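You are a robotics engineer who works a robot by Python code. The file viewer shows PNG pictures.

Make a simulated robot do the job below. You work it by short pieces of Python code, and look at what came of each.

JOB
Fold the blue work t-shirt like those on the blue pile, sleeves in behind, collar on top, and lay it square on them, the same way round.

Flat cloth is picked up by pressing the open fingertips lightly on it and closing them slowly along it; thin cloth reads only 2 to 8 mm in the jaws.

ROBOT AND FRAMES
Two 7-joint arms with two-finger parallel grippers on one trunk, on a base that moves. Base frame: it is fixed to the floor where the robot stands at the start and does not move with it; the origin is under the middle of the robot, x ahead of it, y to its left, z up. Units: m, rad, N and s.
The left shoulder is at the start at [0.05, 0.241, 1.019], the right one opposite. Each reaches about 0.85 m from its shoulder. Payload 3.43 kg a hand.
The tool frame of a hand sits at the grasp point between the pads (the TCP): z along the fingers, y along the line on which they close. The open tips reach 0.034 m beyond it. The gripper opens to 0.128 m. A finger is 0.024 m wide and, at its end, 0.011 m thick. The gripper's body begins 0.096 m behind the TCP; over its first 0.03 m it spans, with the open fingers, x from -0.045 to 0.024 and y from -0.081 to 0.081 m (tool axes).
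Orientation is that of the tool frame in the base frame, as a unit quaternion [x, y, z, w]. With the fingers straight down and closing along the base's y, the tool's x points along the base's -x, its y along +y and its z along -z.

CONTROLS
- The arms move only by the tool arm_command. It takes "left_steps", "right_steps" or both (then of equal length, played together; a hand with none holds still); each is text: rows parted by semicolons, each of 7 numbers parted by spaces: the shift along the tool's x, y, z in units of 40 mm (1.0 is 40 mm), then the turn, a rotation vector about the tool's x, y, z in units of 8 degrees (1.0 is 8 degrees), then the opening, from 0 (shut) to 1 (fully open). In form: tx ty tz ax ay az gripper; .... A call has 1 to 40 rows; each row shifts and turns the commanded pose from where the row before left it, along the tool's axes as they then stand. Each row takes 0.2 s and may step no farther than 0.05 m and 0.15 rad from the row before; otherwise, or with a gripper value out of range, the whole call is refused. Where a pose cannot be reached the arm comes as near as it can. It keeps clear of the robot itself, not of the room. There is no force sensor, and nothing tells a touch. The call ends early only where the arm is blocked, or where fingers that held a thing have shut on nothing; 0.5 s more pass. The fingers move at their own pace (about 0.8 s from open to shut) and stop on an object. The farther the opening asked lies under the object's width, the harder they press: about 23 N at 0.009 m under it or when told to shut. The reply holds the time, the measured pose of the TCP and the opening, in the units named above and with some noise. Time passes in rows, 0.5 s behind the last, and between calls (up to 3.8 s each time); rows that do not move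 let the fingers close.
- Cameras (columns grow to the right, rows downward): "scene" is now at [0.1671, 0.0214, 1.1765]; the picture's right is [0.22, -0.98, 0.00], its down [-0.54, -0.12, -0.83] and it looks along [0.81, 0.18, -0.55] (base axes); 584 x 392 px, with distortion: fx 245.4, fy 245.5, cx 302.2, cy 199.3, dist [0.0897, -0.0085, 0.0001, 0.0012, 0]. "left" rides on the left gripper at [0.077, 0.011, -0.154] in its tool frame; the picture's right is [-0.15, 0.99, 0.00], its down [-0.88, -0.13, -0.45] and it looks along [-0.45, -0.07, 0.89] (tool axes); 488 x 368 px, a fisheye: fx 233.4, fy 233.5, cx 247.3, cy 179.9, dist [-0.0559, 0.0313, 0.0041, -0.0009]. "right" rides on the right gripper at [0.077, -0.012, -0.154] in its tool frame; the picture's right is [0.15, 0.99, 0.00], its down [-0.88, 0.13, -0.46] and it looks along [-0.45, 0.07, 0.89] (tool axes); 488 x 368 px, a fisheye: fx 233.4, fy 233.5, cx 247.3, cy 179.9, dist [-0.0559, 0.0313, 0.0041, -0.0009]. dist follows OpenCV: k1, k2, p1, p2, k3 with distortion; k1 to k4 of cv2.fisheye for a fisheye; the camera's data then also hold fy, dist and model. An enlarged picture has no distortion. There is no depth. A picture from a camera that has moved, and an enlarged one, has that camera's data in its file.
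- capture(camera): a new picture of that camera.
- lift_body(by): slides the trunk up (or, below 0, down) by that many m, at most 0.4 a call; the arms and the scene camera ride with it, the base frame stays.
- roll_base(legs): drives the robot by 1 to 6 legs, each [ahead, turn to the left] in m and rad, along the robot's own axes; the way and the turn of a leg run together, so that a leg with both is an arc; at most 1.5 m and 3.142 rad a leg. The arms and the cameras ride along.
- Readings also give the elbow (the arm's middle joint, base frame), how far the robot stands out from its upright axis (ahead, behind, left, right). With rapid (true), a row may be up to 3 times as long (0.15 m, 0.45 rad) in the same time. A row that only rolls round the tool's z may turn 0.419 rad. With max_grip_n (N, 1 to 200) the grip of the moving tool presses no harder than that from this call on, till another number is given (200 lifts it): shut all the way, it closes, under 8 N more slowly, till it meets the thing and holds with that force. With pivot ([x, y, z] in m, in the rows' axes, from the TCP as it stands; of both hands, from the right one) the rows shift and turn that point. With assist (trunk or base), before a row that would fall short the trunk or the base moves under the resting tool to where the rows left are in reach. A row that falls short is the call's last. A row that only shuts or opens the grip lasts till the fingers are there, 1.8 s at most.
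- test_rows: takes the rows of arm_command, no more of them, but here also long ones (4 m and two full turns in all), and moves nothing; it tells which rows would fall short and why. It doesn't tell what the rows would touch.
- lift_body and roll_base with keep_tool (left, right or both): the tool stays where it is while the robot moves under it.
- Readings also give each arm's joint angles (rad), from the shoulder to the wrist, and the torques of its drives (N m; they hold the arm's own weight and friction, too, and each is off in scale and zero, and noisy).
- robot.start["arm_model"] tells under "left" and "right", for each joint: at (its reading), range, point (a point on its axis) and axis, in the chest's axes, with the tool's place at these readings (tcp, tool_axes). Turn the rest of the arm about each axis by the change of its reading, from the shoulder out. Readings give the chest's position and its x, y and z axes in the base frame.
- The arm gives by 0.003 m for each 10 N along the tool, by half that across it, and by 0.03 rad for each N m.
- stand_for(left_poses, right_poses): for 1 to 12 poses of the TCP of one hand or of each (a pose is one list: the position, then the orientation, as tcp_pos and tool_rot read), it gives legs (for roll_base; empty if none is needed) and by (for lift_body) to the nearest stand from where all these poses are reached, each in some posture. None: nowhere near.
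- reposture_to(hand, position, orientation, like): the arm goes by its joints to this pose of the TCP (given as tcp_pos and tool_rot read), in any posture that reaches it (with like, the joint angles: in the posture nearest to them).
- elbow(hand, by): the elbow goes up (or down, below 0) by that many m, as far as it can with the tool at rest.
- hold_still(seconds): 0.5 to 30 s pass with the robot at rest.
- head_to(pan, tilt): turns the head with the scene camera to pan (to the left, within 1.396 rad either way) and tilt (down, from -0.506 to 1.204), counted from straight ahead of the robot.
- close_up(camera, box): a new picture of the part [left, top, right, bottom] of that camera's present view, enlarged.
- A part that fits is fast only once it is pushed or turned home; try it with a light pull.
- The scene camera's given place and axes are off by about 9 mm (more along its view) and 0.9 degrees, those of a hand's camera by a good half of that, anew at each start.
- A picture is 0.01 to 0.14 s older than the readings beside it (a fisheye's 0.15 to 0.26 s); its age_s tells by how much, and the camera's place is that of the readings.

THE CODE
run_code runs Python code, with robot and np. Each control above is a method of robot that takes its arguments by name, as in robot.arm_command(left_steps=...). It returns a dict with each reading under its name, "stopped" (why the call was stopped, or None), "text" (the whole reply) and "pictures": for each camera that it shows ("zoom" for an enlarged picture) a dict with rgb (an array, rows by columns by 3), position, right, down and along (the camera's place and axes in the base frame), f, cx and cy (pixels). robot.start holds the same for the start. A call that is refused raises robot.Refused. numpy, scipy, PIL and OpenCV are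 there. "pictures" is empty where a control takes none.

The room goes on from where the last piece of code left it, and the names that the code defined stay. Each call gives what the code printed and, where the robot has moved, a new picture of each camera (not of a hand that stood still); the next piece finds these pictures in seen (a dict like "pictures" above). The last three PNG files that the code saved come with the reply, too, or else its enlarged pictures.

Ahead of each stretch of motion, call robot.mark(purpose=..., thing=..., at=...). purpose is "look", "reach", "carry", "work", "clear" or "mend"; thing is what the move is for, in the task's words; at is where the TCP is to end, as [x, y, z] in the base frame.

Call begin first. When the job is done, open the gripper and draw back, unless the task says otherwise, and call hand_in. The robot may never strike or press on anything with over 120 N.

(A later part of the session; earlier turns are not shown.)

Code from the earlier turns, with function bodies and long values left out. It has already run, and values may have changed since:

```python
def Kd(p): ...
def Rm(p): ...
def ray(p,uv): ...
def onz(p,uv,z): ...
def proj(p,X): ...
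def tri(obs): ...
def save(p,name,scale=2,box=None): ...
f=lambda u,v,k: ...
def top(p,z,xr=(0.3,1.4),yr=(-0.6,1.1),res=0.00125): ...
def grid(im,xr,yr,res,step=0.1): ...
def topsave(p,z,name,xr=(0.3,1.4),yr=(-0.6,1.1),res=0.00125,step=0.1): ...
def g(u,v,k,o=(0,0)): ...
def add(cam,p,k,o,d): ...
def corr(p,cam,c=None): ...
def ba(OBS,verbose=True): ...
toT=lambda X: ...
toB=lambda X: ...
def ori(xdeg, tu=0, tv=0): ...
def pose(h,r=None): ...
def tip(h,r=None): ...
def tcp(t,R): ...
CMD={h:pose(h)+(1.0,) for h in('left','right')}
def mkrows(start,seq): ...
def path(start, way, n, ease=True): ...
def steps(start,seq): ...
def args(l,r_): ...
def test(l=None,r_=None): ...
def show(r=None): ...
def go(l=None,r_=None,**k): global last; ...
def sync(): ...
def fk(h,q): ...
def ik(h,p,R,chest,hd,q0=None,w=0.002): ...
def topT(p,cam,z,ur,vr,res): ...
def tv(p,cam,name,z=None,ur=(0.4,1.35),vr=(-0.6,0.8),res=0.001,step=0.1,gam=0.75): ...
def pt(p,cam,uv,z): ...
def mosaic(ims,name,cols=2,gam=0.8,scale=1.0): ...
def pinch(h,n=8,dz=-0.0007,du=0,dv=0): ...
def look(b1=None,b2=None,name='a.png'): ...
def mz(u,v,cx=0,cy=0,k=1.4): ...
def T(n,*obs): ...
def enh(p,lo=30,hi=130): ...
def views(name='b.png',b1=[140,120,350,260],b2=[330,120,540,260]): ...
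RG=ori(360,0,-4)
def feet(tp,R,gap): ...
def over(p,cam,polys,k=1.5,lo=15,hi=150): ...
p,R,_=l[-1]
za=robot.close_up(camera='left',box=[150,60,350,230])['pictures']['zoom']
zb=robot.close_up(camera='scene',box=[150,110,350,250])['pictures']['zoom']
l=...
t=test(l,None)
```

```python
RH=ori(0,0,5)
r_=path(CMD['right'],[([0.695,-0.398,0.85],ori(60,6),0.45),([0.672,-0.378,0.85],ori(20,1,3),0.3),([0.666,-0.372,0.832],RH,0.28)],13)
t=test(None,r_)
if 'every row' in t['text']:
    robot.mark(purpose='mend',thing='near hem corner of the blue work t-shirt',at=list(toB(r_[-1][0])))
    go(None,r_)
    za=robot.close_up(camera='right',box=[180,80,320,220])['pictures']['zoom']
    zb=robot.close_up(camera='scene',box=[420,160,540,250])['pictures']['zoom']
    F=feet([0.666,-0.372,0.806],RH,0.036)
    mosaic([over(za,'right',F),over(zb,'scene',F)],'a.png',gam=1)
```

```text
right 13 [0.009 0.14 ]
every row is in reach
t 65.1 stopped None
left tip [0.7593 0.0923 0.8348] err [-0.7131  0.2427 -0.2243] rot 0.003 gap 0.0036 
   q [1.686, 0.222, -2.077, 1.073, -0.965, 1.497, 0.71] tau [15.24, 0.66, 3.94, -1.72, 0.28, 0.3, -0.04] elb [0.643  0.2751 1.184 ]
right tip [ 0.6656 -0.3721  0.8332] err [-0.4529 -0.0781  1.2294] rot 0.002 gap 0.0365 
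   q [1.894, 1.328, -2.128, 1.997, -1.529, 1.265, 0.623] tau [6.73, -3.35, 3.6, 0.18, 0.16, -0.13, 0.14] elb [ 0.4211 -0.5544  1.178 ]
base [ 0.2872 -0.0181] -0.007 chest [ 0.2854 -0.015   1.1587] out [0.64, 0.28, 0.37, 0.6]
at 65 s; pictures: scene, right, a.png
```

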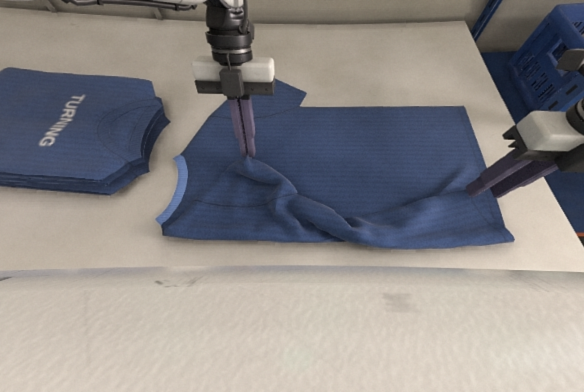

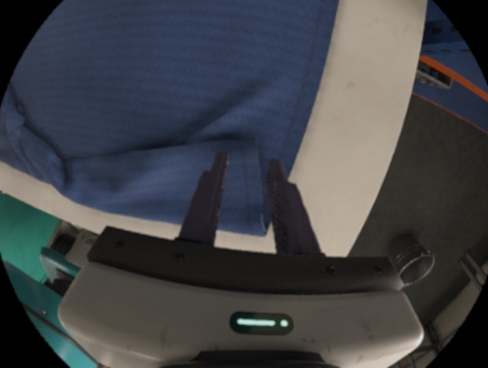

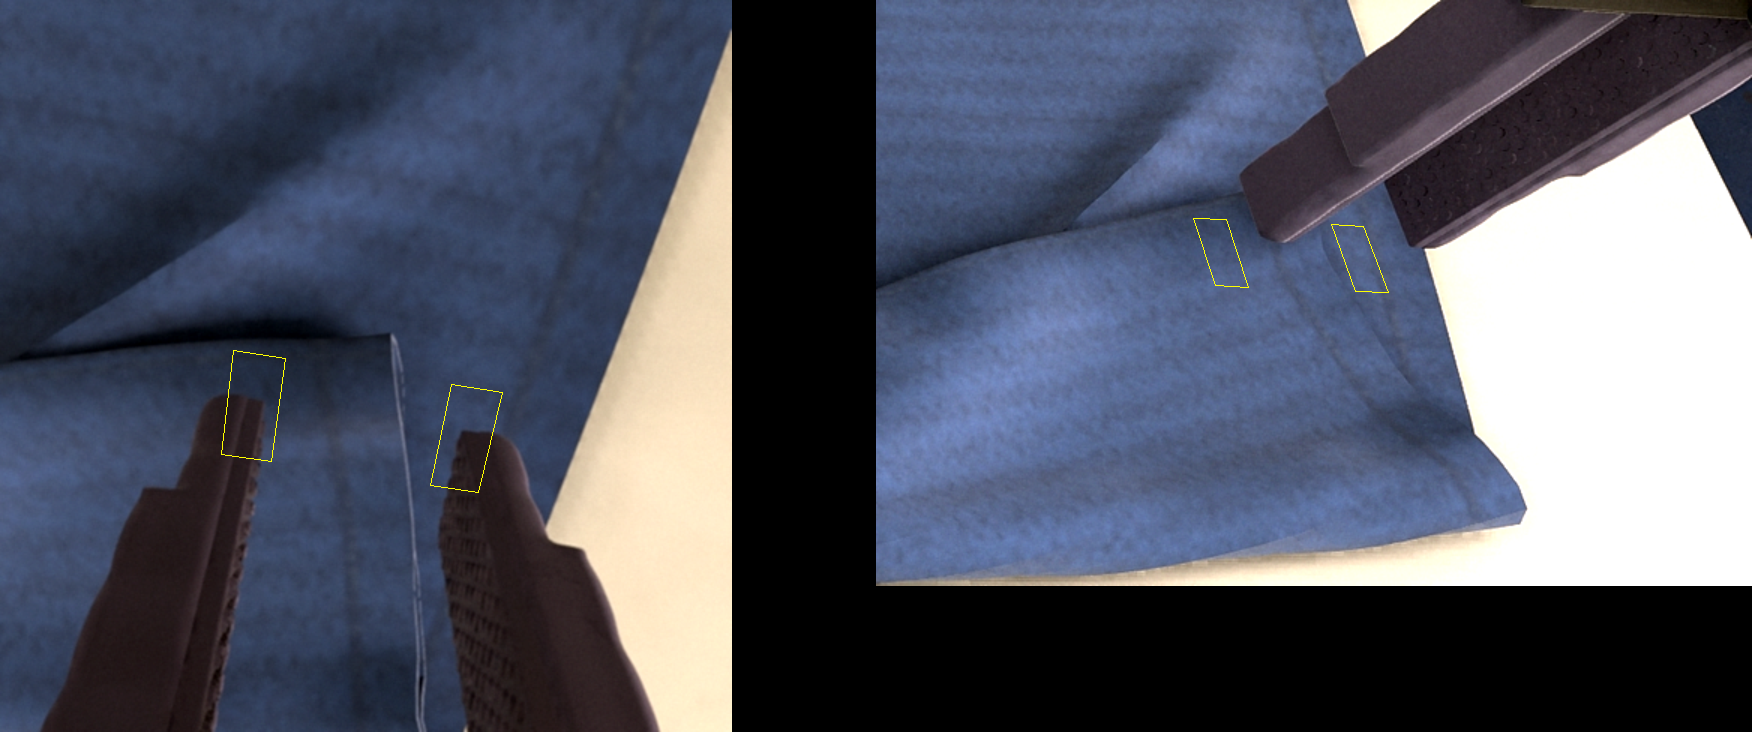

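```python
def closing(c,dp=(0,0,0.0008),n=6):
    p,R,g0=c;gs=list(np.linspace(g0,0.0,n+1)[1:])+[0]
    gs=[x if x>0.085 else 0 for x in gs]
    return [(p+np.array(dp)*min(1,(i+1)/n)+np.array([0,0,0.0002*(-1)**i]),R,x) for i,x in enumerate(gs)]
r_=path(CMD['right'],[([0.668,-0.368,0.8052],RH,0.28)],4)
robot.mark(purpose='mend',thing='near hem corner of the blue work t-shirt',at=list(toB(r_[-1][0])))
r_+=closing(r_[-1],(0,0,0.0012))
r_+=path(r_[-1],[([0.662,-0.385,0.835],ori(0,0,0),0)],4)
go(None,r_)
za=robot.close_up(camera='right',box=[150,60,350,230])['pictures']['zoom']
zb=robot.close_up(camera='scene',box=[360,130,560,270])['pictures']['zoom']
mosaic([enh(za,15,150),enh(zb,15,150)],'a.png',scale=1.5,gam=1)
```

```text
t 74.8 stopped None
left tip [0.7593 0.0923 0.8346] err [-0.7131  0.2427 -0.4243] rot 0.003 gap 0.0036 
   q [1.684, 0.222, -2.077, 1.073, -0.965, 1.497, 0.71] tau [15.09, 0.47, 3.94, -1.19, 0.29, 0.33, -0.05] elb [0.643  0.2751 1.184 ]
right tip [ 0.6624 -0.385   0.8358] err [ 0.2974 -0.1314  0.8   ] rot 0.005 gap 0.0032 
   q [1.89, 1.325, -2.112, 2.028, -1.602, 1.326, 0.679] tau [7.32, -4.3, 3.75, 0.2, 0.14, 0.0, 0.1] elb [ 0.4223 -0.5538  1.178 ]
base [ 0.2872 -0.0181] -0.007 chest [ 0.2854 -0.015   1.1587] out [0.64, 0.28, 0.37, 0.6]
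at 75 s; pictures: scene, right, a.png
```

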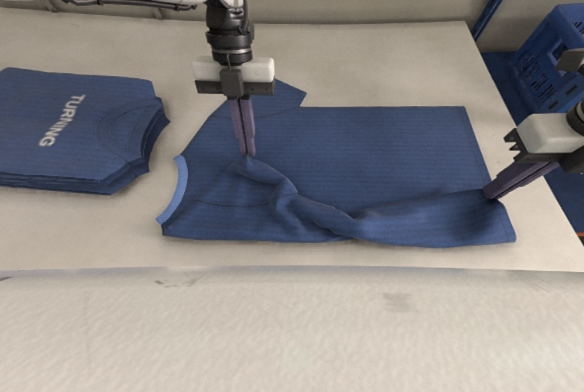

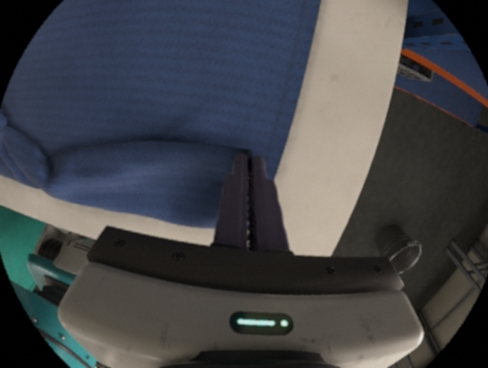

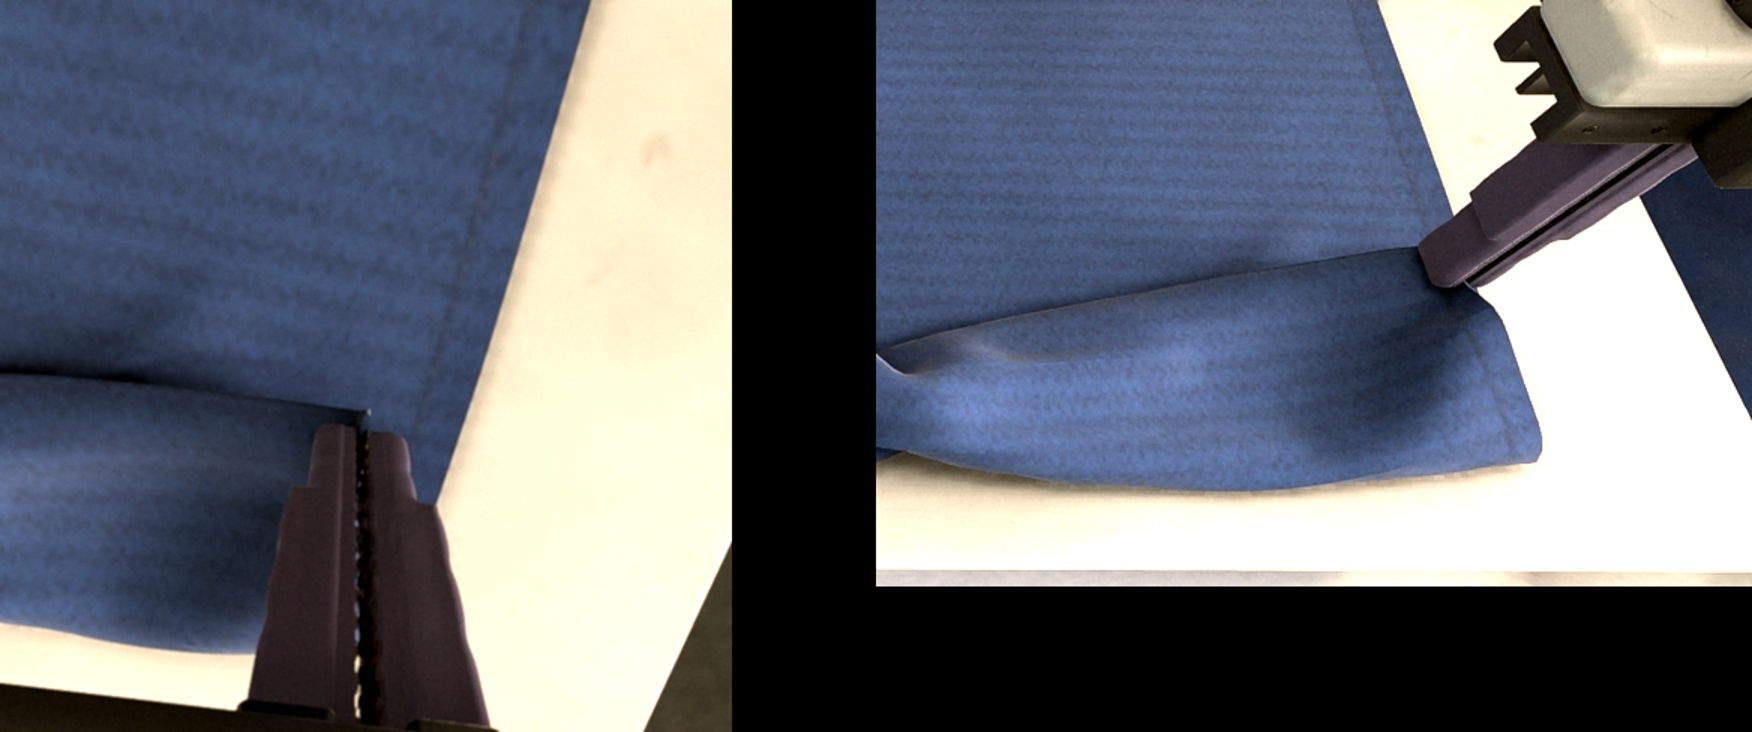

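```python
l=path(CMD['left'],[([0.705,0.094,0.93],ori(360,-18),0,1),([0.595,0.096,0.985],ori(360,-18),0,2),([0.487,0.097,0.94],ori(360,-22),0,3)],15)
r_=path(CMD['right'],[([0.632,-0.400,0.875],ori(0,-3),0,1),([0.567,-0.403,0.895],ori(0,-6),0,2),([0.498,-0.404,0.862],ori(0,-10),0,3)],15)
t=test(l,r_)
if 'every row' in t['text']:
    robot.mark(purpose='mend',thing='open the near flap of the blue work t-shirt to lay it anew',at=list(toB(l[-1][0])))
    go(l,r_)
    Z=views()
```

```text
left 15 [0.03  0.016]
right 15 [0.018 0.016]
every row is in reach
t 78.3 stopped None
left tip [0.4866 0.0971 0.94  ] err [-0.5131  0.1436  0.0757] rot 0.005 gap 0.0036 
   q [2.122, 0.583, -1.995, 2.311, -0.878, 1.223, 1.438] tau [8.23, 0.02, 3.54, -1.37, 0.52, 0.14, -0.03] elb [0.571  0.3803 1.293 ]
right tip [ 0.498  -0.404   0.8625] err [-0.1379 -0.1163  0.5165] rot 0.005 gap 0.0032 
   q [2.009, 1.799, -2.087, 2.398, -1.6, 1.719, 0.625] tau [1.76, -6.41, 2.72, 0.48, 0.21, 0.2, 0.13] elb [ 0.2878 -0.5621  1.128 ]
base [ 0.2872 -0.0181] -0.007 chest [ 0.2855 -0.015   1.1596] out [0.37, 0.28, 0.46, 0.61]
at 79 s; pictures: scene, right, left, b.png
```

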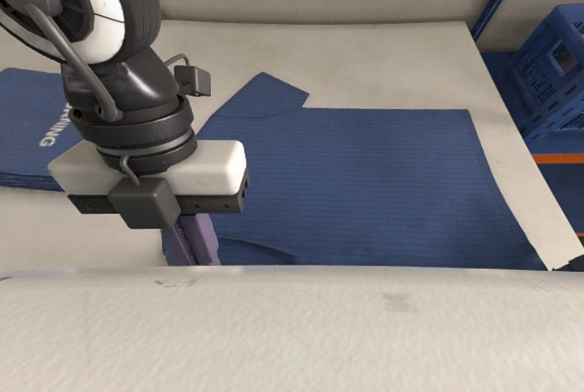

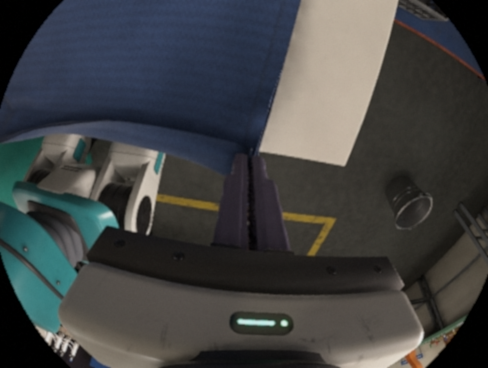

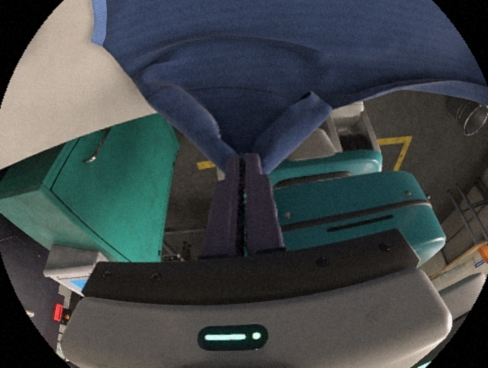

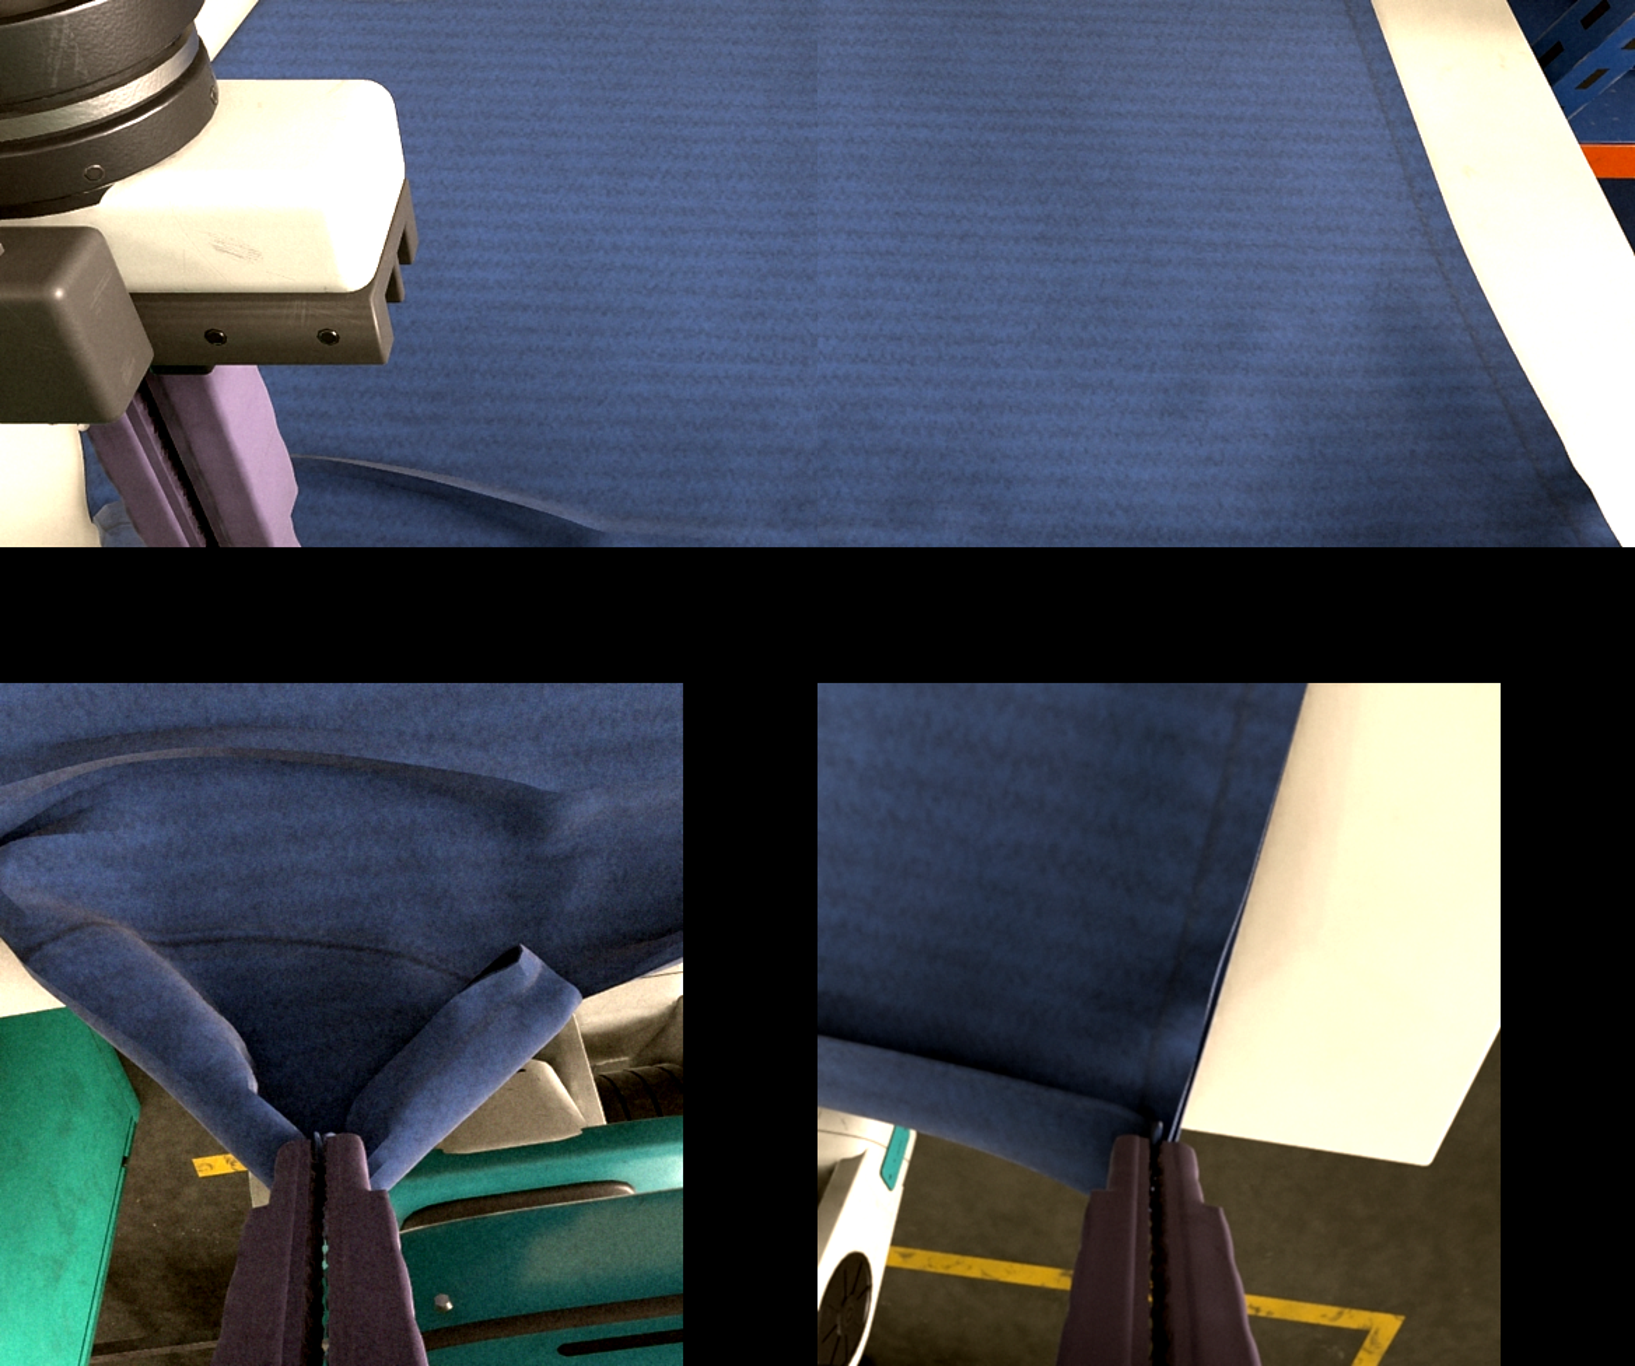

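```python
tv(seen['scene'],'scene','a.png',z=0.804,ur=(0.45,1.1),vr=(-0.55,0.35),res=0.0007,step=0.05)
tv(seen['left'],'left','b.png',z=0.804,ur=(0.4,0.9),vr=(-0.4,0.35),res=0.0007,step=0.05)
```

```text
at 79 s; pictures: a.png, b.png
```

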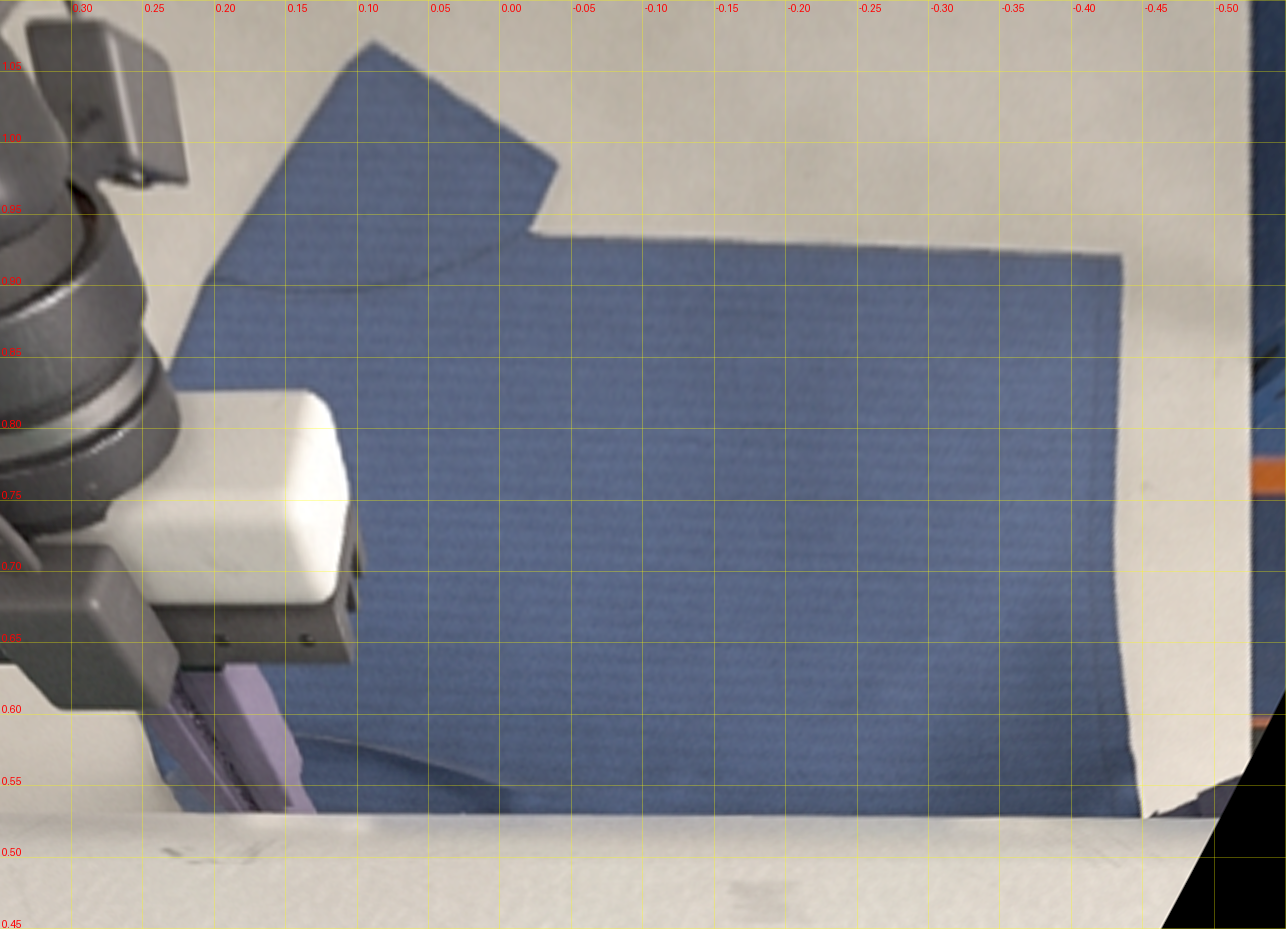

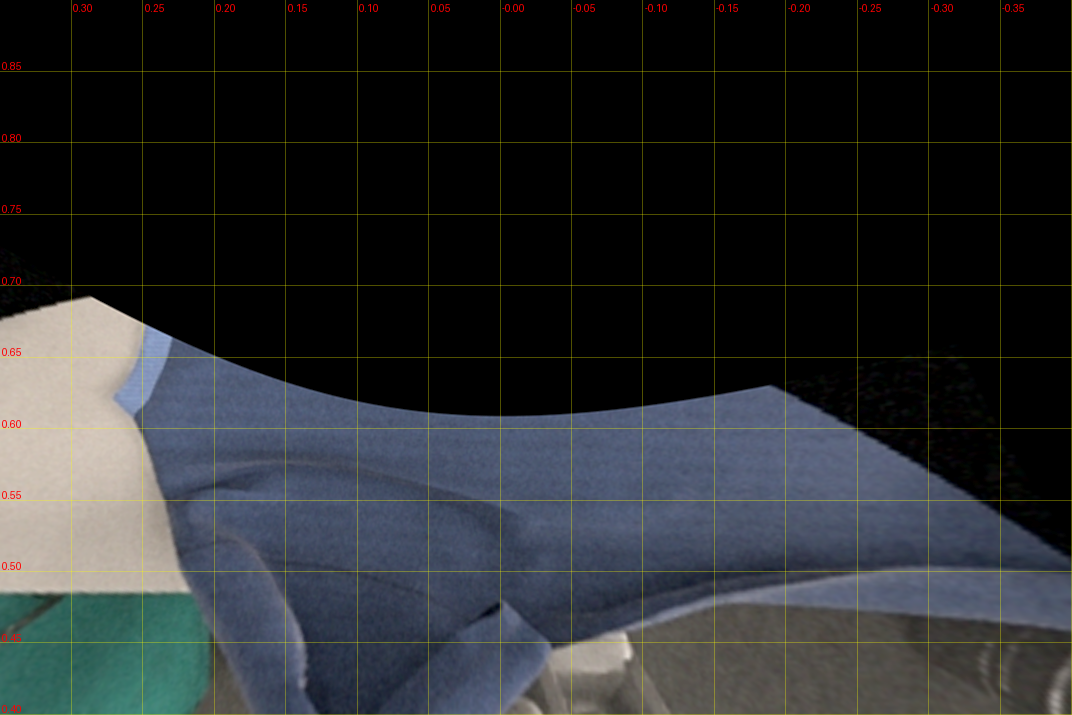

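```python
l=path(CMD['left'],[([0.565,0.098,0.968],ori(360,-24),0,1),([0.655,0.097,0.935],ori(360,-26),0,2),([0.716,0.096,0.830],ori(360,-28),0,3)],14)
r_=path(CMD['right'],[([0.540,-0.404,0.886],ori(0,-14),0,1),([0.590,-0.405,0.872],ori(0,-18),0,2),([0.620,-0.407,0.822],ori(0,-22),0,3)],14)
t=test(l,r_)
if 'every row' in t['text']:
    robot.mark(purpose='mend',thing='lay the near flap of the blue work t-shirt anew',at=list(toB(l[-1][0])))
    go(l,r_)
    Z=views()
    tv(robot.capture(camera='scene')['pictures']['scene'],'scene','c.png',z=0.807,ur=(0.5,1.0),vr=(-0.5,0.35),res=0.0006,step=0.05)
```

```text
left 14 [0.032 0.008]
right 14 [0.016 0.017]
every row is in reach
t 82.5 stopped None
left tip [0.716  0.0968 0.8298] err [-0.1016  0.8008 -0.1202] rot 0.002 gap 0.0036 
   q [1.676, 0.265, -2.091, 1.176, -0.916, 1.513, 0.744] tau [14.86, 0.38, 3.95, -0.81, 0.43, 0.34, -0.09] elb [0.6408 0.2884 1.182 ]
right tip [ 0.6192 -0.407   0.8228] err [-1.0382 -0.0173  0.8757] rot 0.008 gap 0.0029 
   q [1.819, 1.159, -2.162, 1.747, -1.34, 1.524, 0.504] tau [8.61, -3.76, 3.21, -0.13, 0.29, 0.24, 0.07] elb [ 0.4691 -0.5348  1.183 ]
base [ 0.2872 -0.0181] -0.007 chest [ 0.2853 -0.015   1.1596] out [0.62, 0.28, 0.38, 0.59]
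at 83 s; pictures: scene, right, left, b.png, c.png
```

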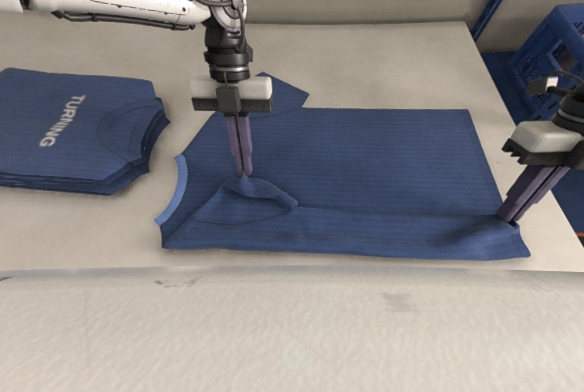

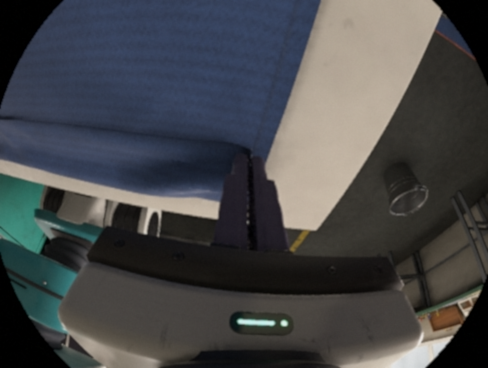

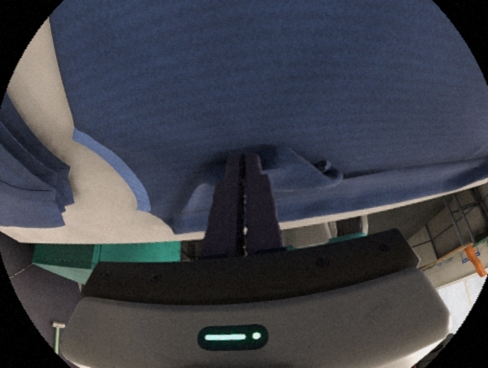

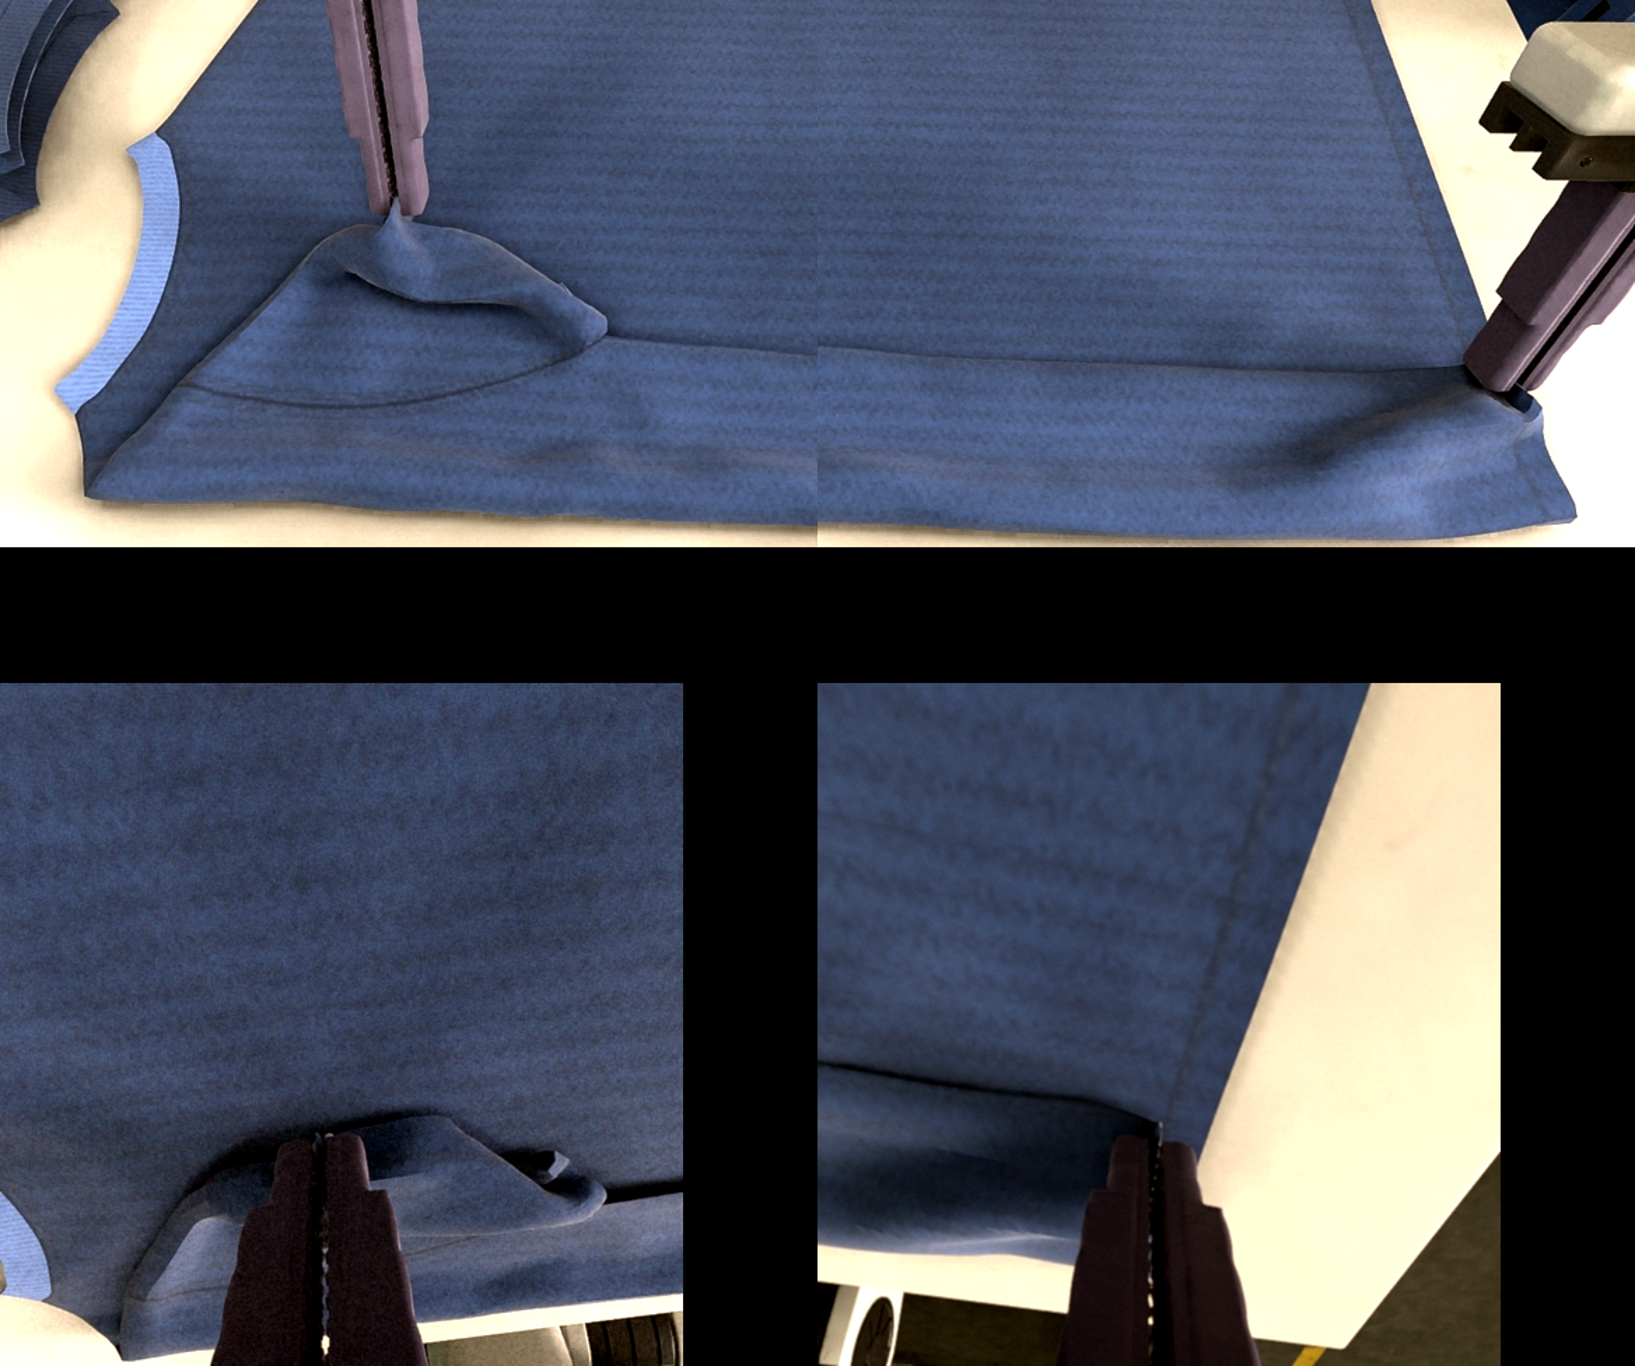

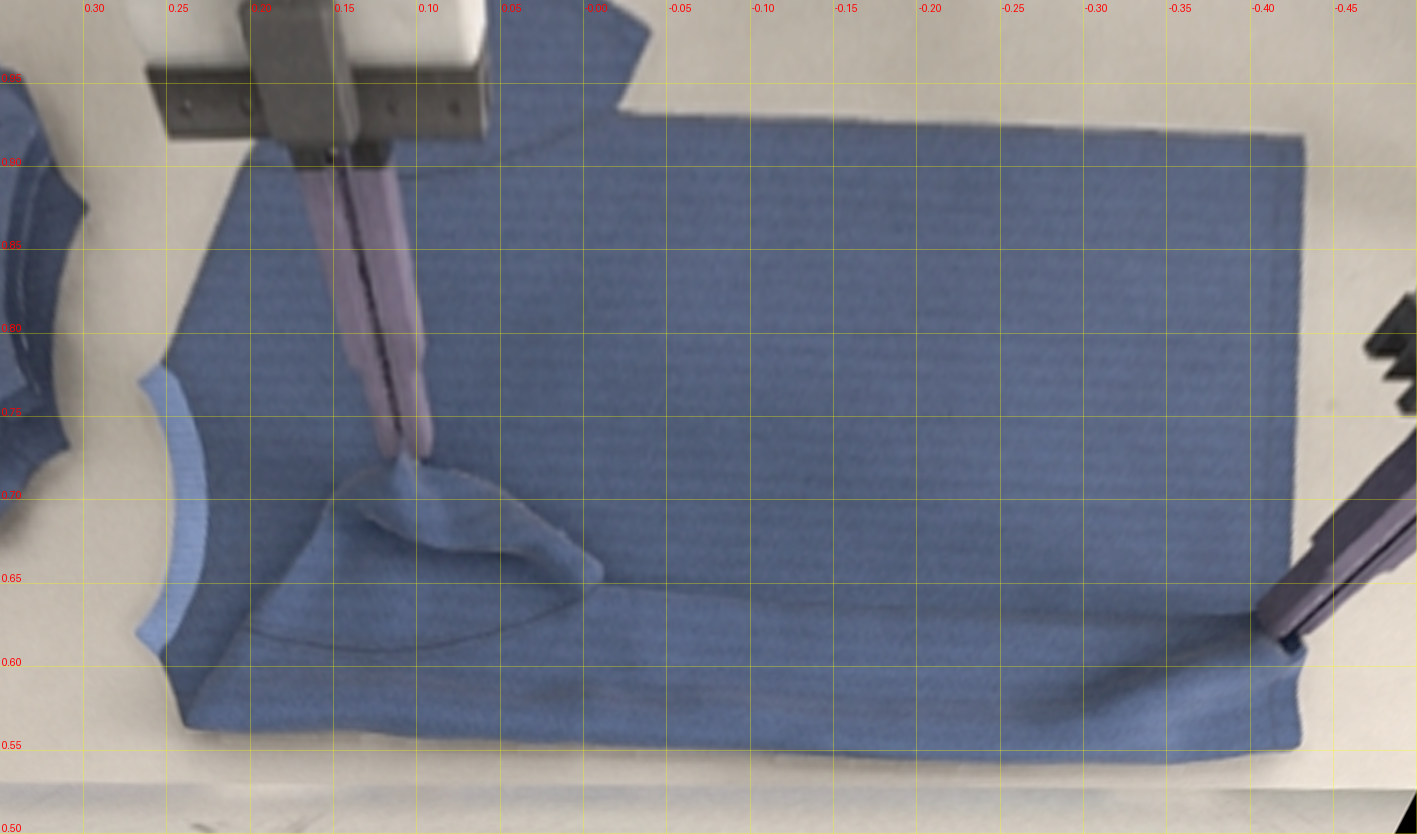

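```python
def ori2(phi,lean,ldir):
    # fingers lean by `lean` degrees toward heading ldir
    a=np.radians(ldir);return ori(phi,lean*np.cos(a),lean*np.sin(a))
l0=path(CMD['left'],[([0.719,0.096,0.822],ori(360,-24),0.0,1),([0.722,0.096,0.822],ori(360,-22),0.22,2),([0.730,0.096,0.835],ori(360,-20),0.28,3)],6,ease=False)
r0=path(CMD['right'],[([0.621,-0.407,0.816],ori(0,-18),0.0,1),([0.623,-0.409,0.816],ori(0,-16),0.22,2),([0.630,-0.409,0.830],ori(0,-14),0.26,3)],6,ease=False)
FL=ori2(325,40,325);FR=ori2(0,15,0)
l=path(l0[-1],[([0.79,0.096,0.885],ori(352,-6),0.26),([0.93,0.095,0.89],ori2(336,22,330),0.26),([1.043,0.093,0.84],FL,0.26)],14)
r_=path(r0[-1],[([0.68,-0.41,0.87],ori(0,-8),0.26),([0.81,-0.411,0.875],ori(0,5),0.26),([0.906,-0.412,0.835],FR,0.26)],14)
t=test(l0+l+path(l[-1],[([1.043,0.093,0.808],FL,0.26)],2),r0+r_+path(r_[-1],[([0.906,-0.412,0.803],FR,0.26)],2))
```

```text
left 22 [0.032 0.099]
right 22 [0.024 0.042]
every row is in reach
at 83 s; pictures: scene
```

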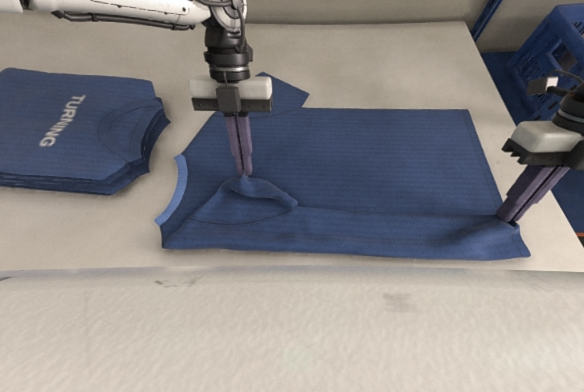

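```python
robot.mark(purpose='clear',thing='near flap of the blue work t-shirt',at=list(toB(l0[-1][0])))
go(l0,r0)
robot.mark(purpose='reach',thing='far sleeve and hem corner of the blue work t-shirt',at=list(toB(l[-1][0])))
go(l,r_)
za=robot.close_up(camera='left',box=[180,80,320,220])['pictures']['zoom']
zb=robot.close_up(camera='right',box=[180,80,320,220])['pictures']['zoom']
mosaic([over(za,'left',feet([1.043,0.093,0.81],FL,0.033),hi=220),over(zb,'right',feet([0.906,-0.412,0.806],FR,0.033),hi=220)],'a.png',gam=1)
tv(robot.capture(camera='scene')['pictures']['scene'],'scene','c.png',z=0.806,ur=(0.5,1.1),vr=(-0.5,0.35),res=0.0006,step=0.05)
```

```text
t 84.5 stopped None
left tip [0.7299 0.0962 0.8351] err [0.0813 0.1399 0.0505] rot 0.005 gap 0.0357 
   q [1.74, 0.309, -2.096, 1.307, -0.991, 1.401, 0.817] tau [13.75, 0.87, 4.08, -1.32, 0.27, 0.3, -0.05] elb [0.6355 0.3015 1.201 ]
right tip [ 0.6295 -0.4087  0.8309] err [-0.769   0.2927  0.9099] rot 0.007 gap 0.034 
   q [1.864, 1.26, -2.136, 1.864, -1.438, 1.475, 0.548] tau [7.69, -3.88, 3.49, 0.02, 0.18, 0.12, 0.08] elb [ 0.4412 -0.5471  1.181 ]
base [ 0.2872 -0.0181] -0.007 chest [ 0.2854 -0.015   1.1596] out [0.61, 0.28, 0.39, 0.6]
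t 87.9 stopped None
left tip [1.0427 0.0945 0.8395] err [-0.4281  1.4957 -0.5455] rot 0.005 gap 0.0325 
   q [1.473, 0.346, -1.827, 0.826, -1.295, 0.604, -0.216] tau [17.21, 0.13, 3.98, -0.22, 0.1, -0.75, -0.02] elb [0.6341 0.3104 1.124 ]
right tip [ 0.9054 -0.4123  0.8358] err [-0.6952 -0.3596  0.7585] rot 0.003 gap 0.034 
   q [1.689, 0.84, -2.002, 1.183, -1.445, 1.035, 0.323] tau [14.15, -1.03, 3.19, -0.41, -0.05, -0.4, 0.15] elb [ 0.5524 -0.4759  1.176 ]
base [ 0.2872 -0.0181] -0.007 chest [ 0.2852 -0.0152  1.1585] out [0.78, 0.28, 0.4, 0.53]
at 88 s; pictures: scene, right, left, a.png, c.png
```

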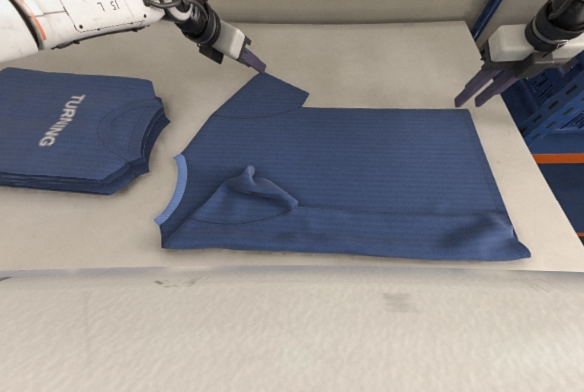

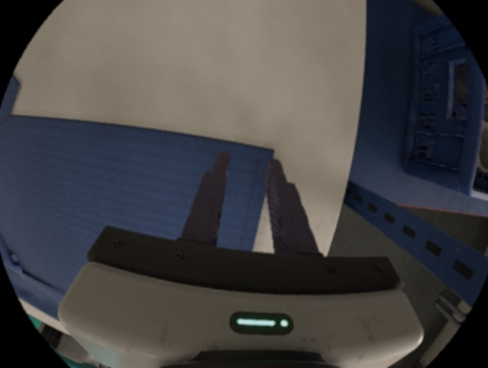

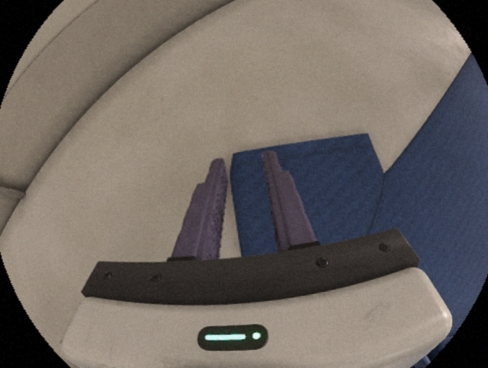

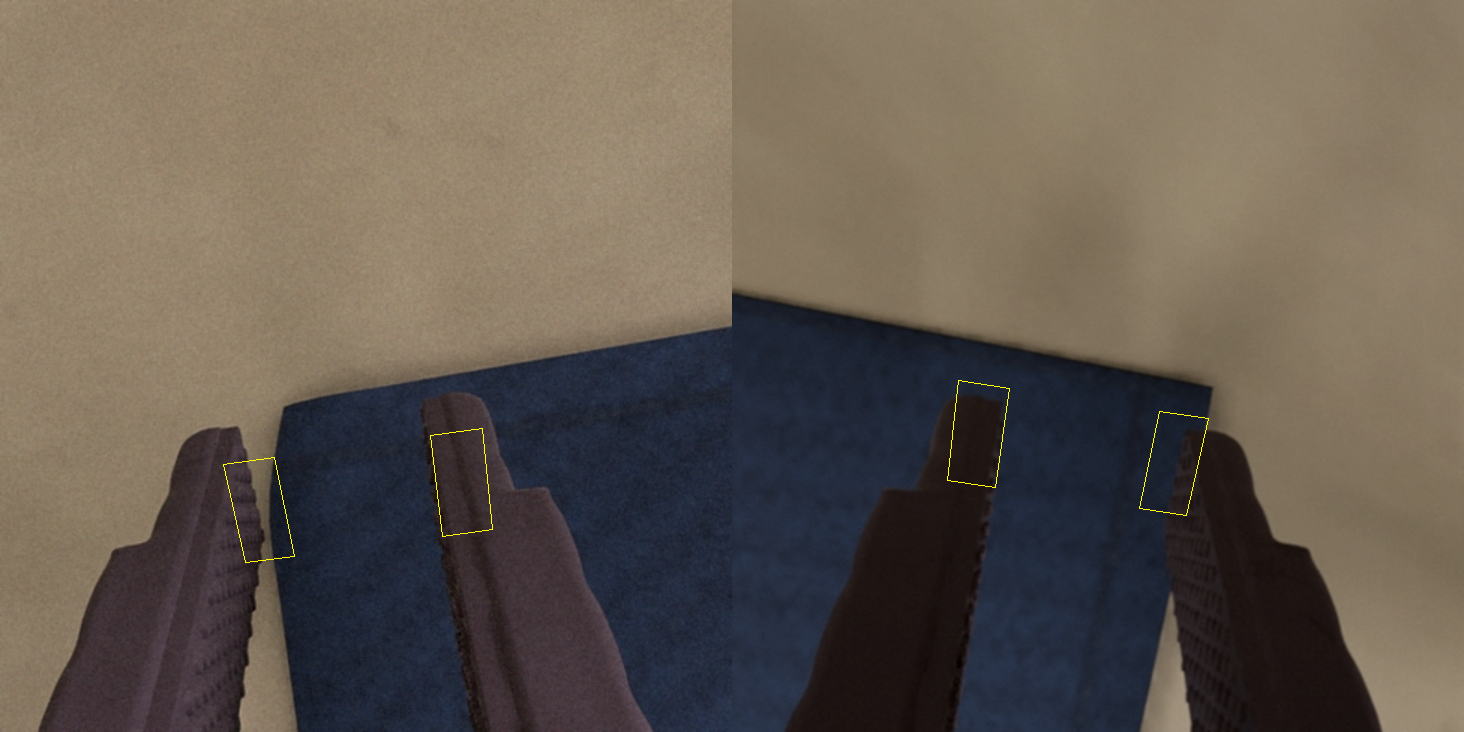

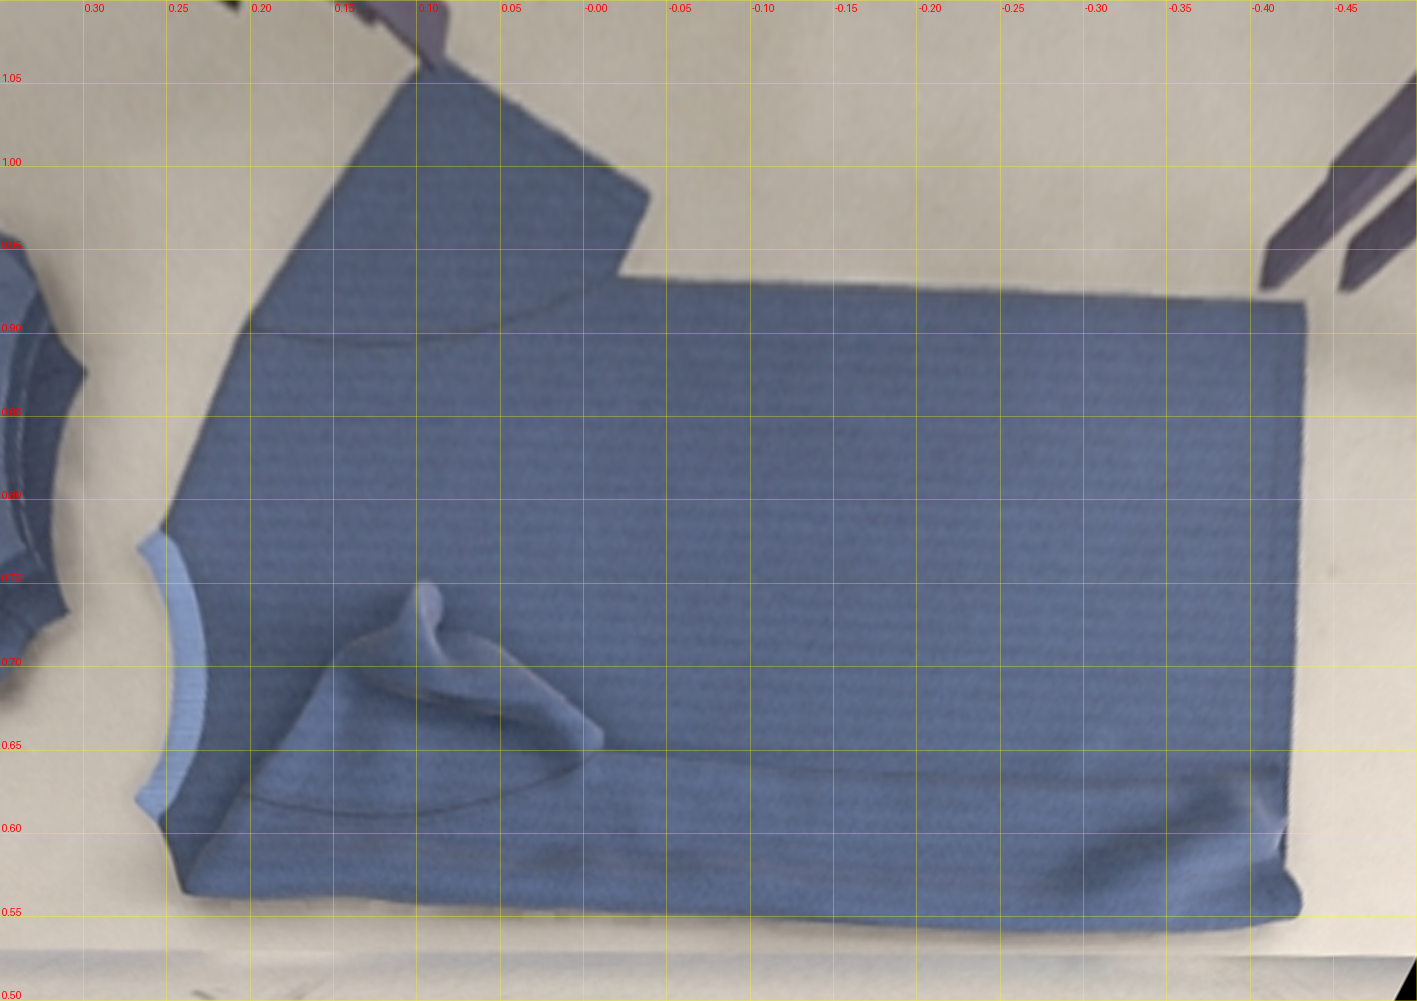

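```python
l=path(CMD['left'],[([1.050,0.085,0.808],FL,0.26)],5)
r_=path(CMD['right'],[([0.909,-0.417,0.8035],FR,0.26)],5)
robot.mark(purpose='reach',thing='far sleeve and hem corner of the blue work t-shirt',at=list(toB(l[-1][0])))
go(l,r_)
look()
```

```text
t 89.7 stopped None
left tip [1.0498 0.0861 0.8099] err [-0.3051  1.0955  1.7545] rot 0.005 gap 0.0325 
   q [1.393, 0.262, -1.78, 0.672, -1.26, 0.593, -0.325] tau [15.47, 0.46, 2.67, -0.5, 0.08, -0.38, -0.02] elb [0.6358 0.2857 1.1   ]
right tip [ 0.9085 -0.417   0.8057] err [-0.6613 -0.0761  2.1585] rot 0.005 gap 0.033 
   q [1.618, 0.817, -1.998, 1.124, -1.443, 0.979, 0.295] tau [12.74, -1.23, 2.93, -0.41, 0.04, -0.22, 0.16] elb [ 0.558  -0.4714  1.161 ]
base [ 0.2872 -0.0181] -0.007 chest [ 0.2849 -0.0149  1.1585] out [0.79, 0.28, 0.37, 0.52]
at 90 s; pictures: scene, right, left, a.png
```

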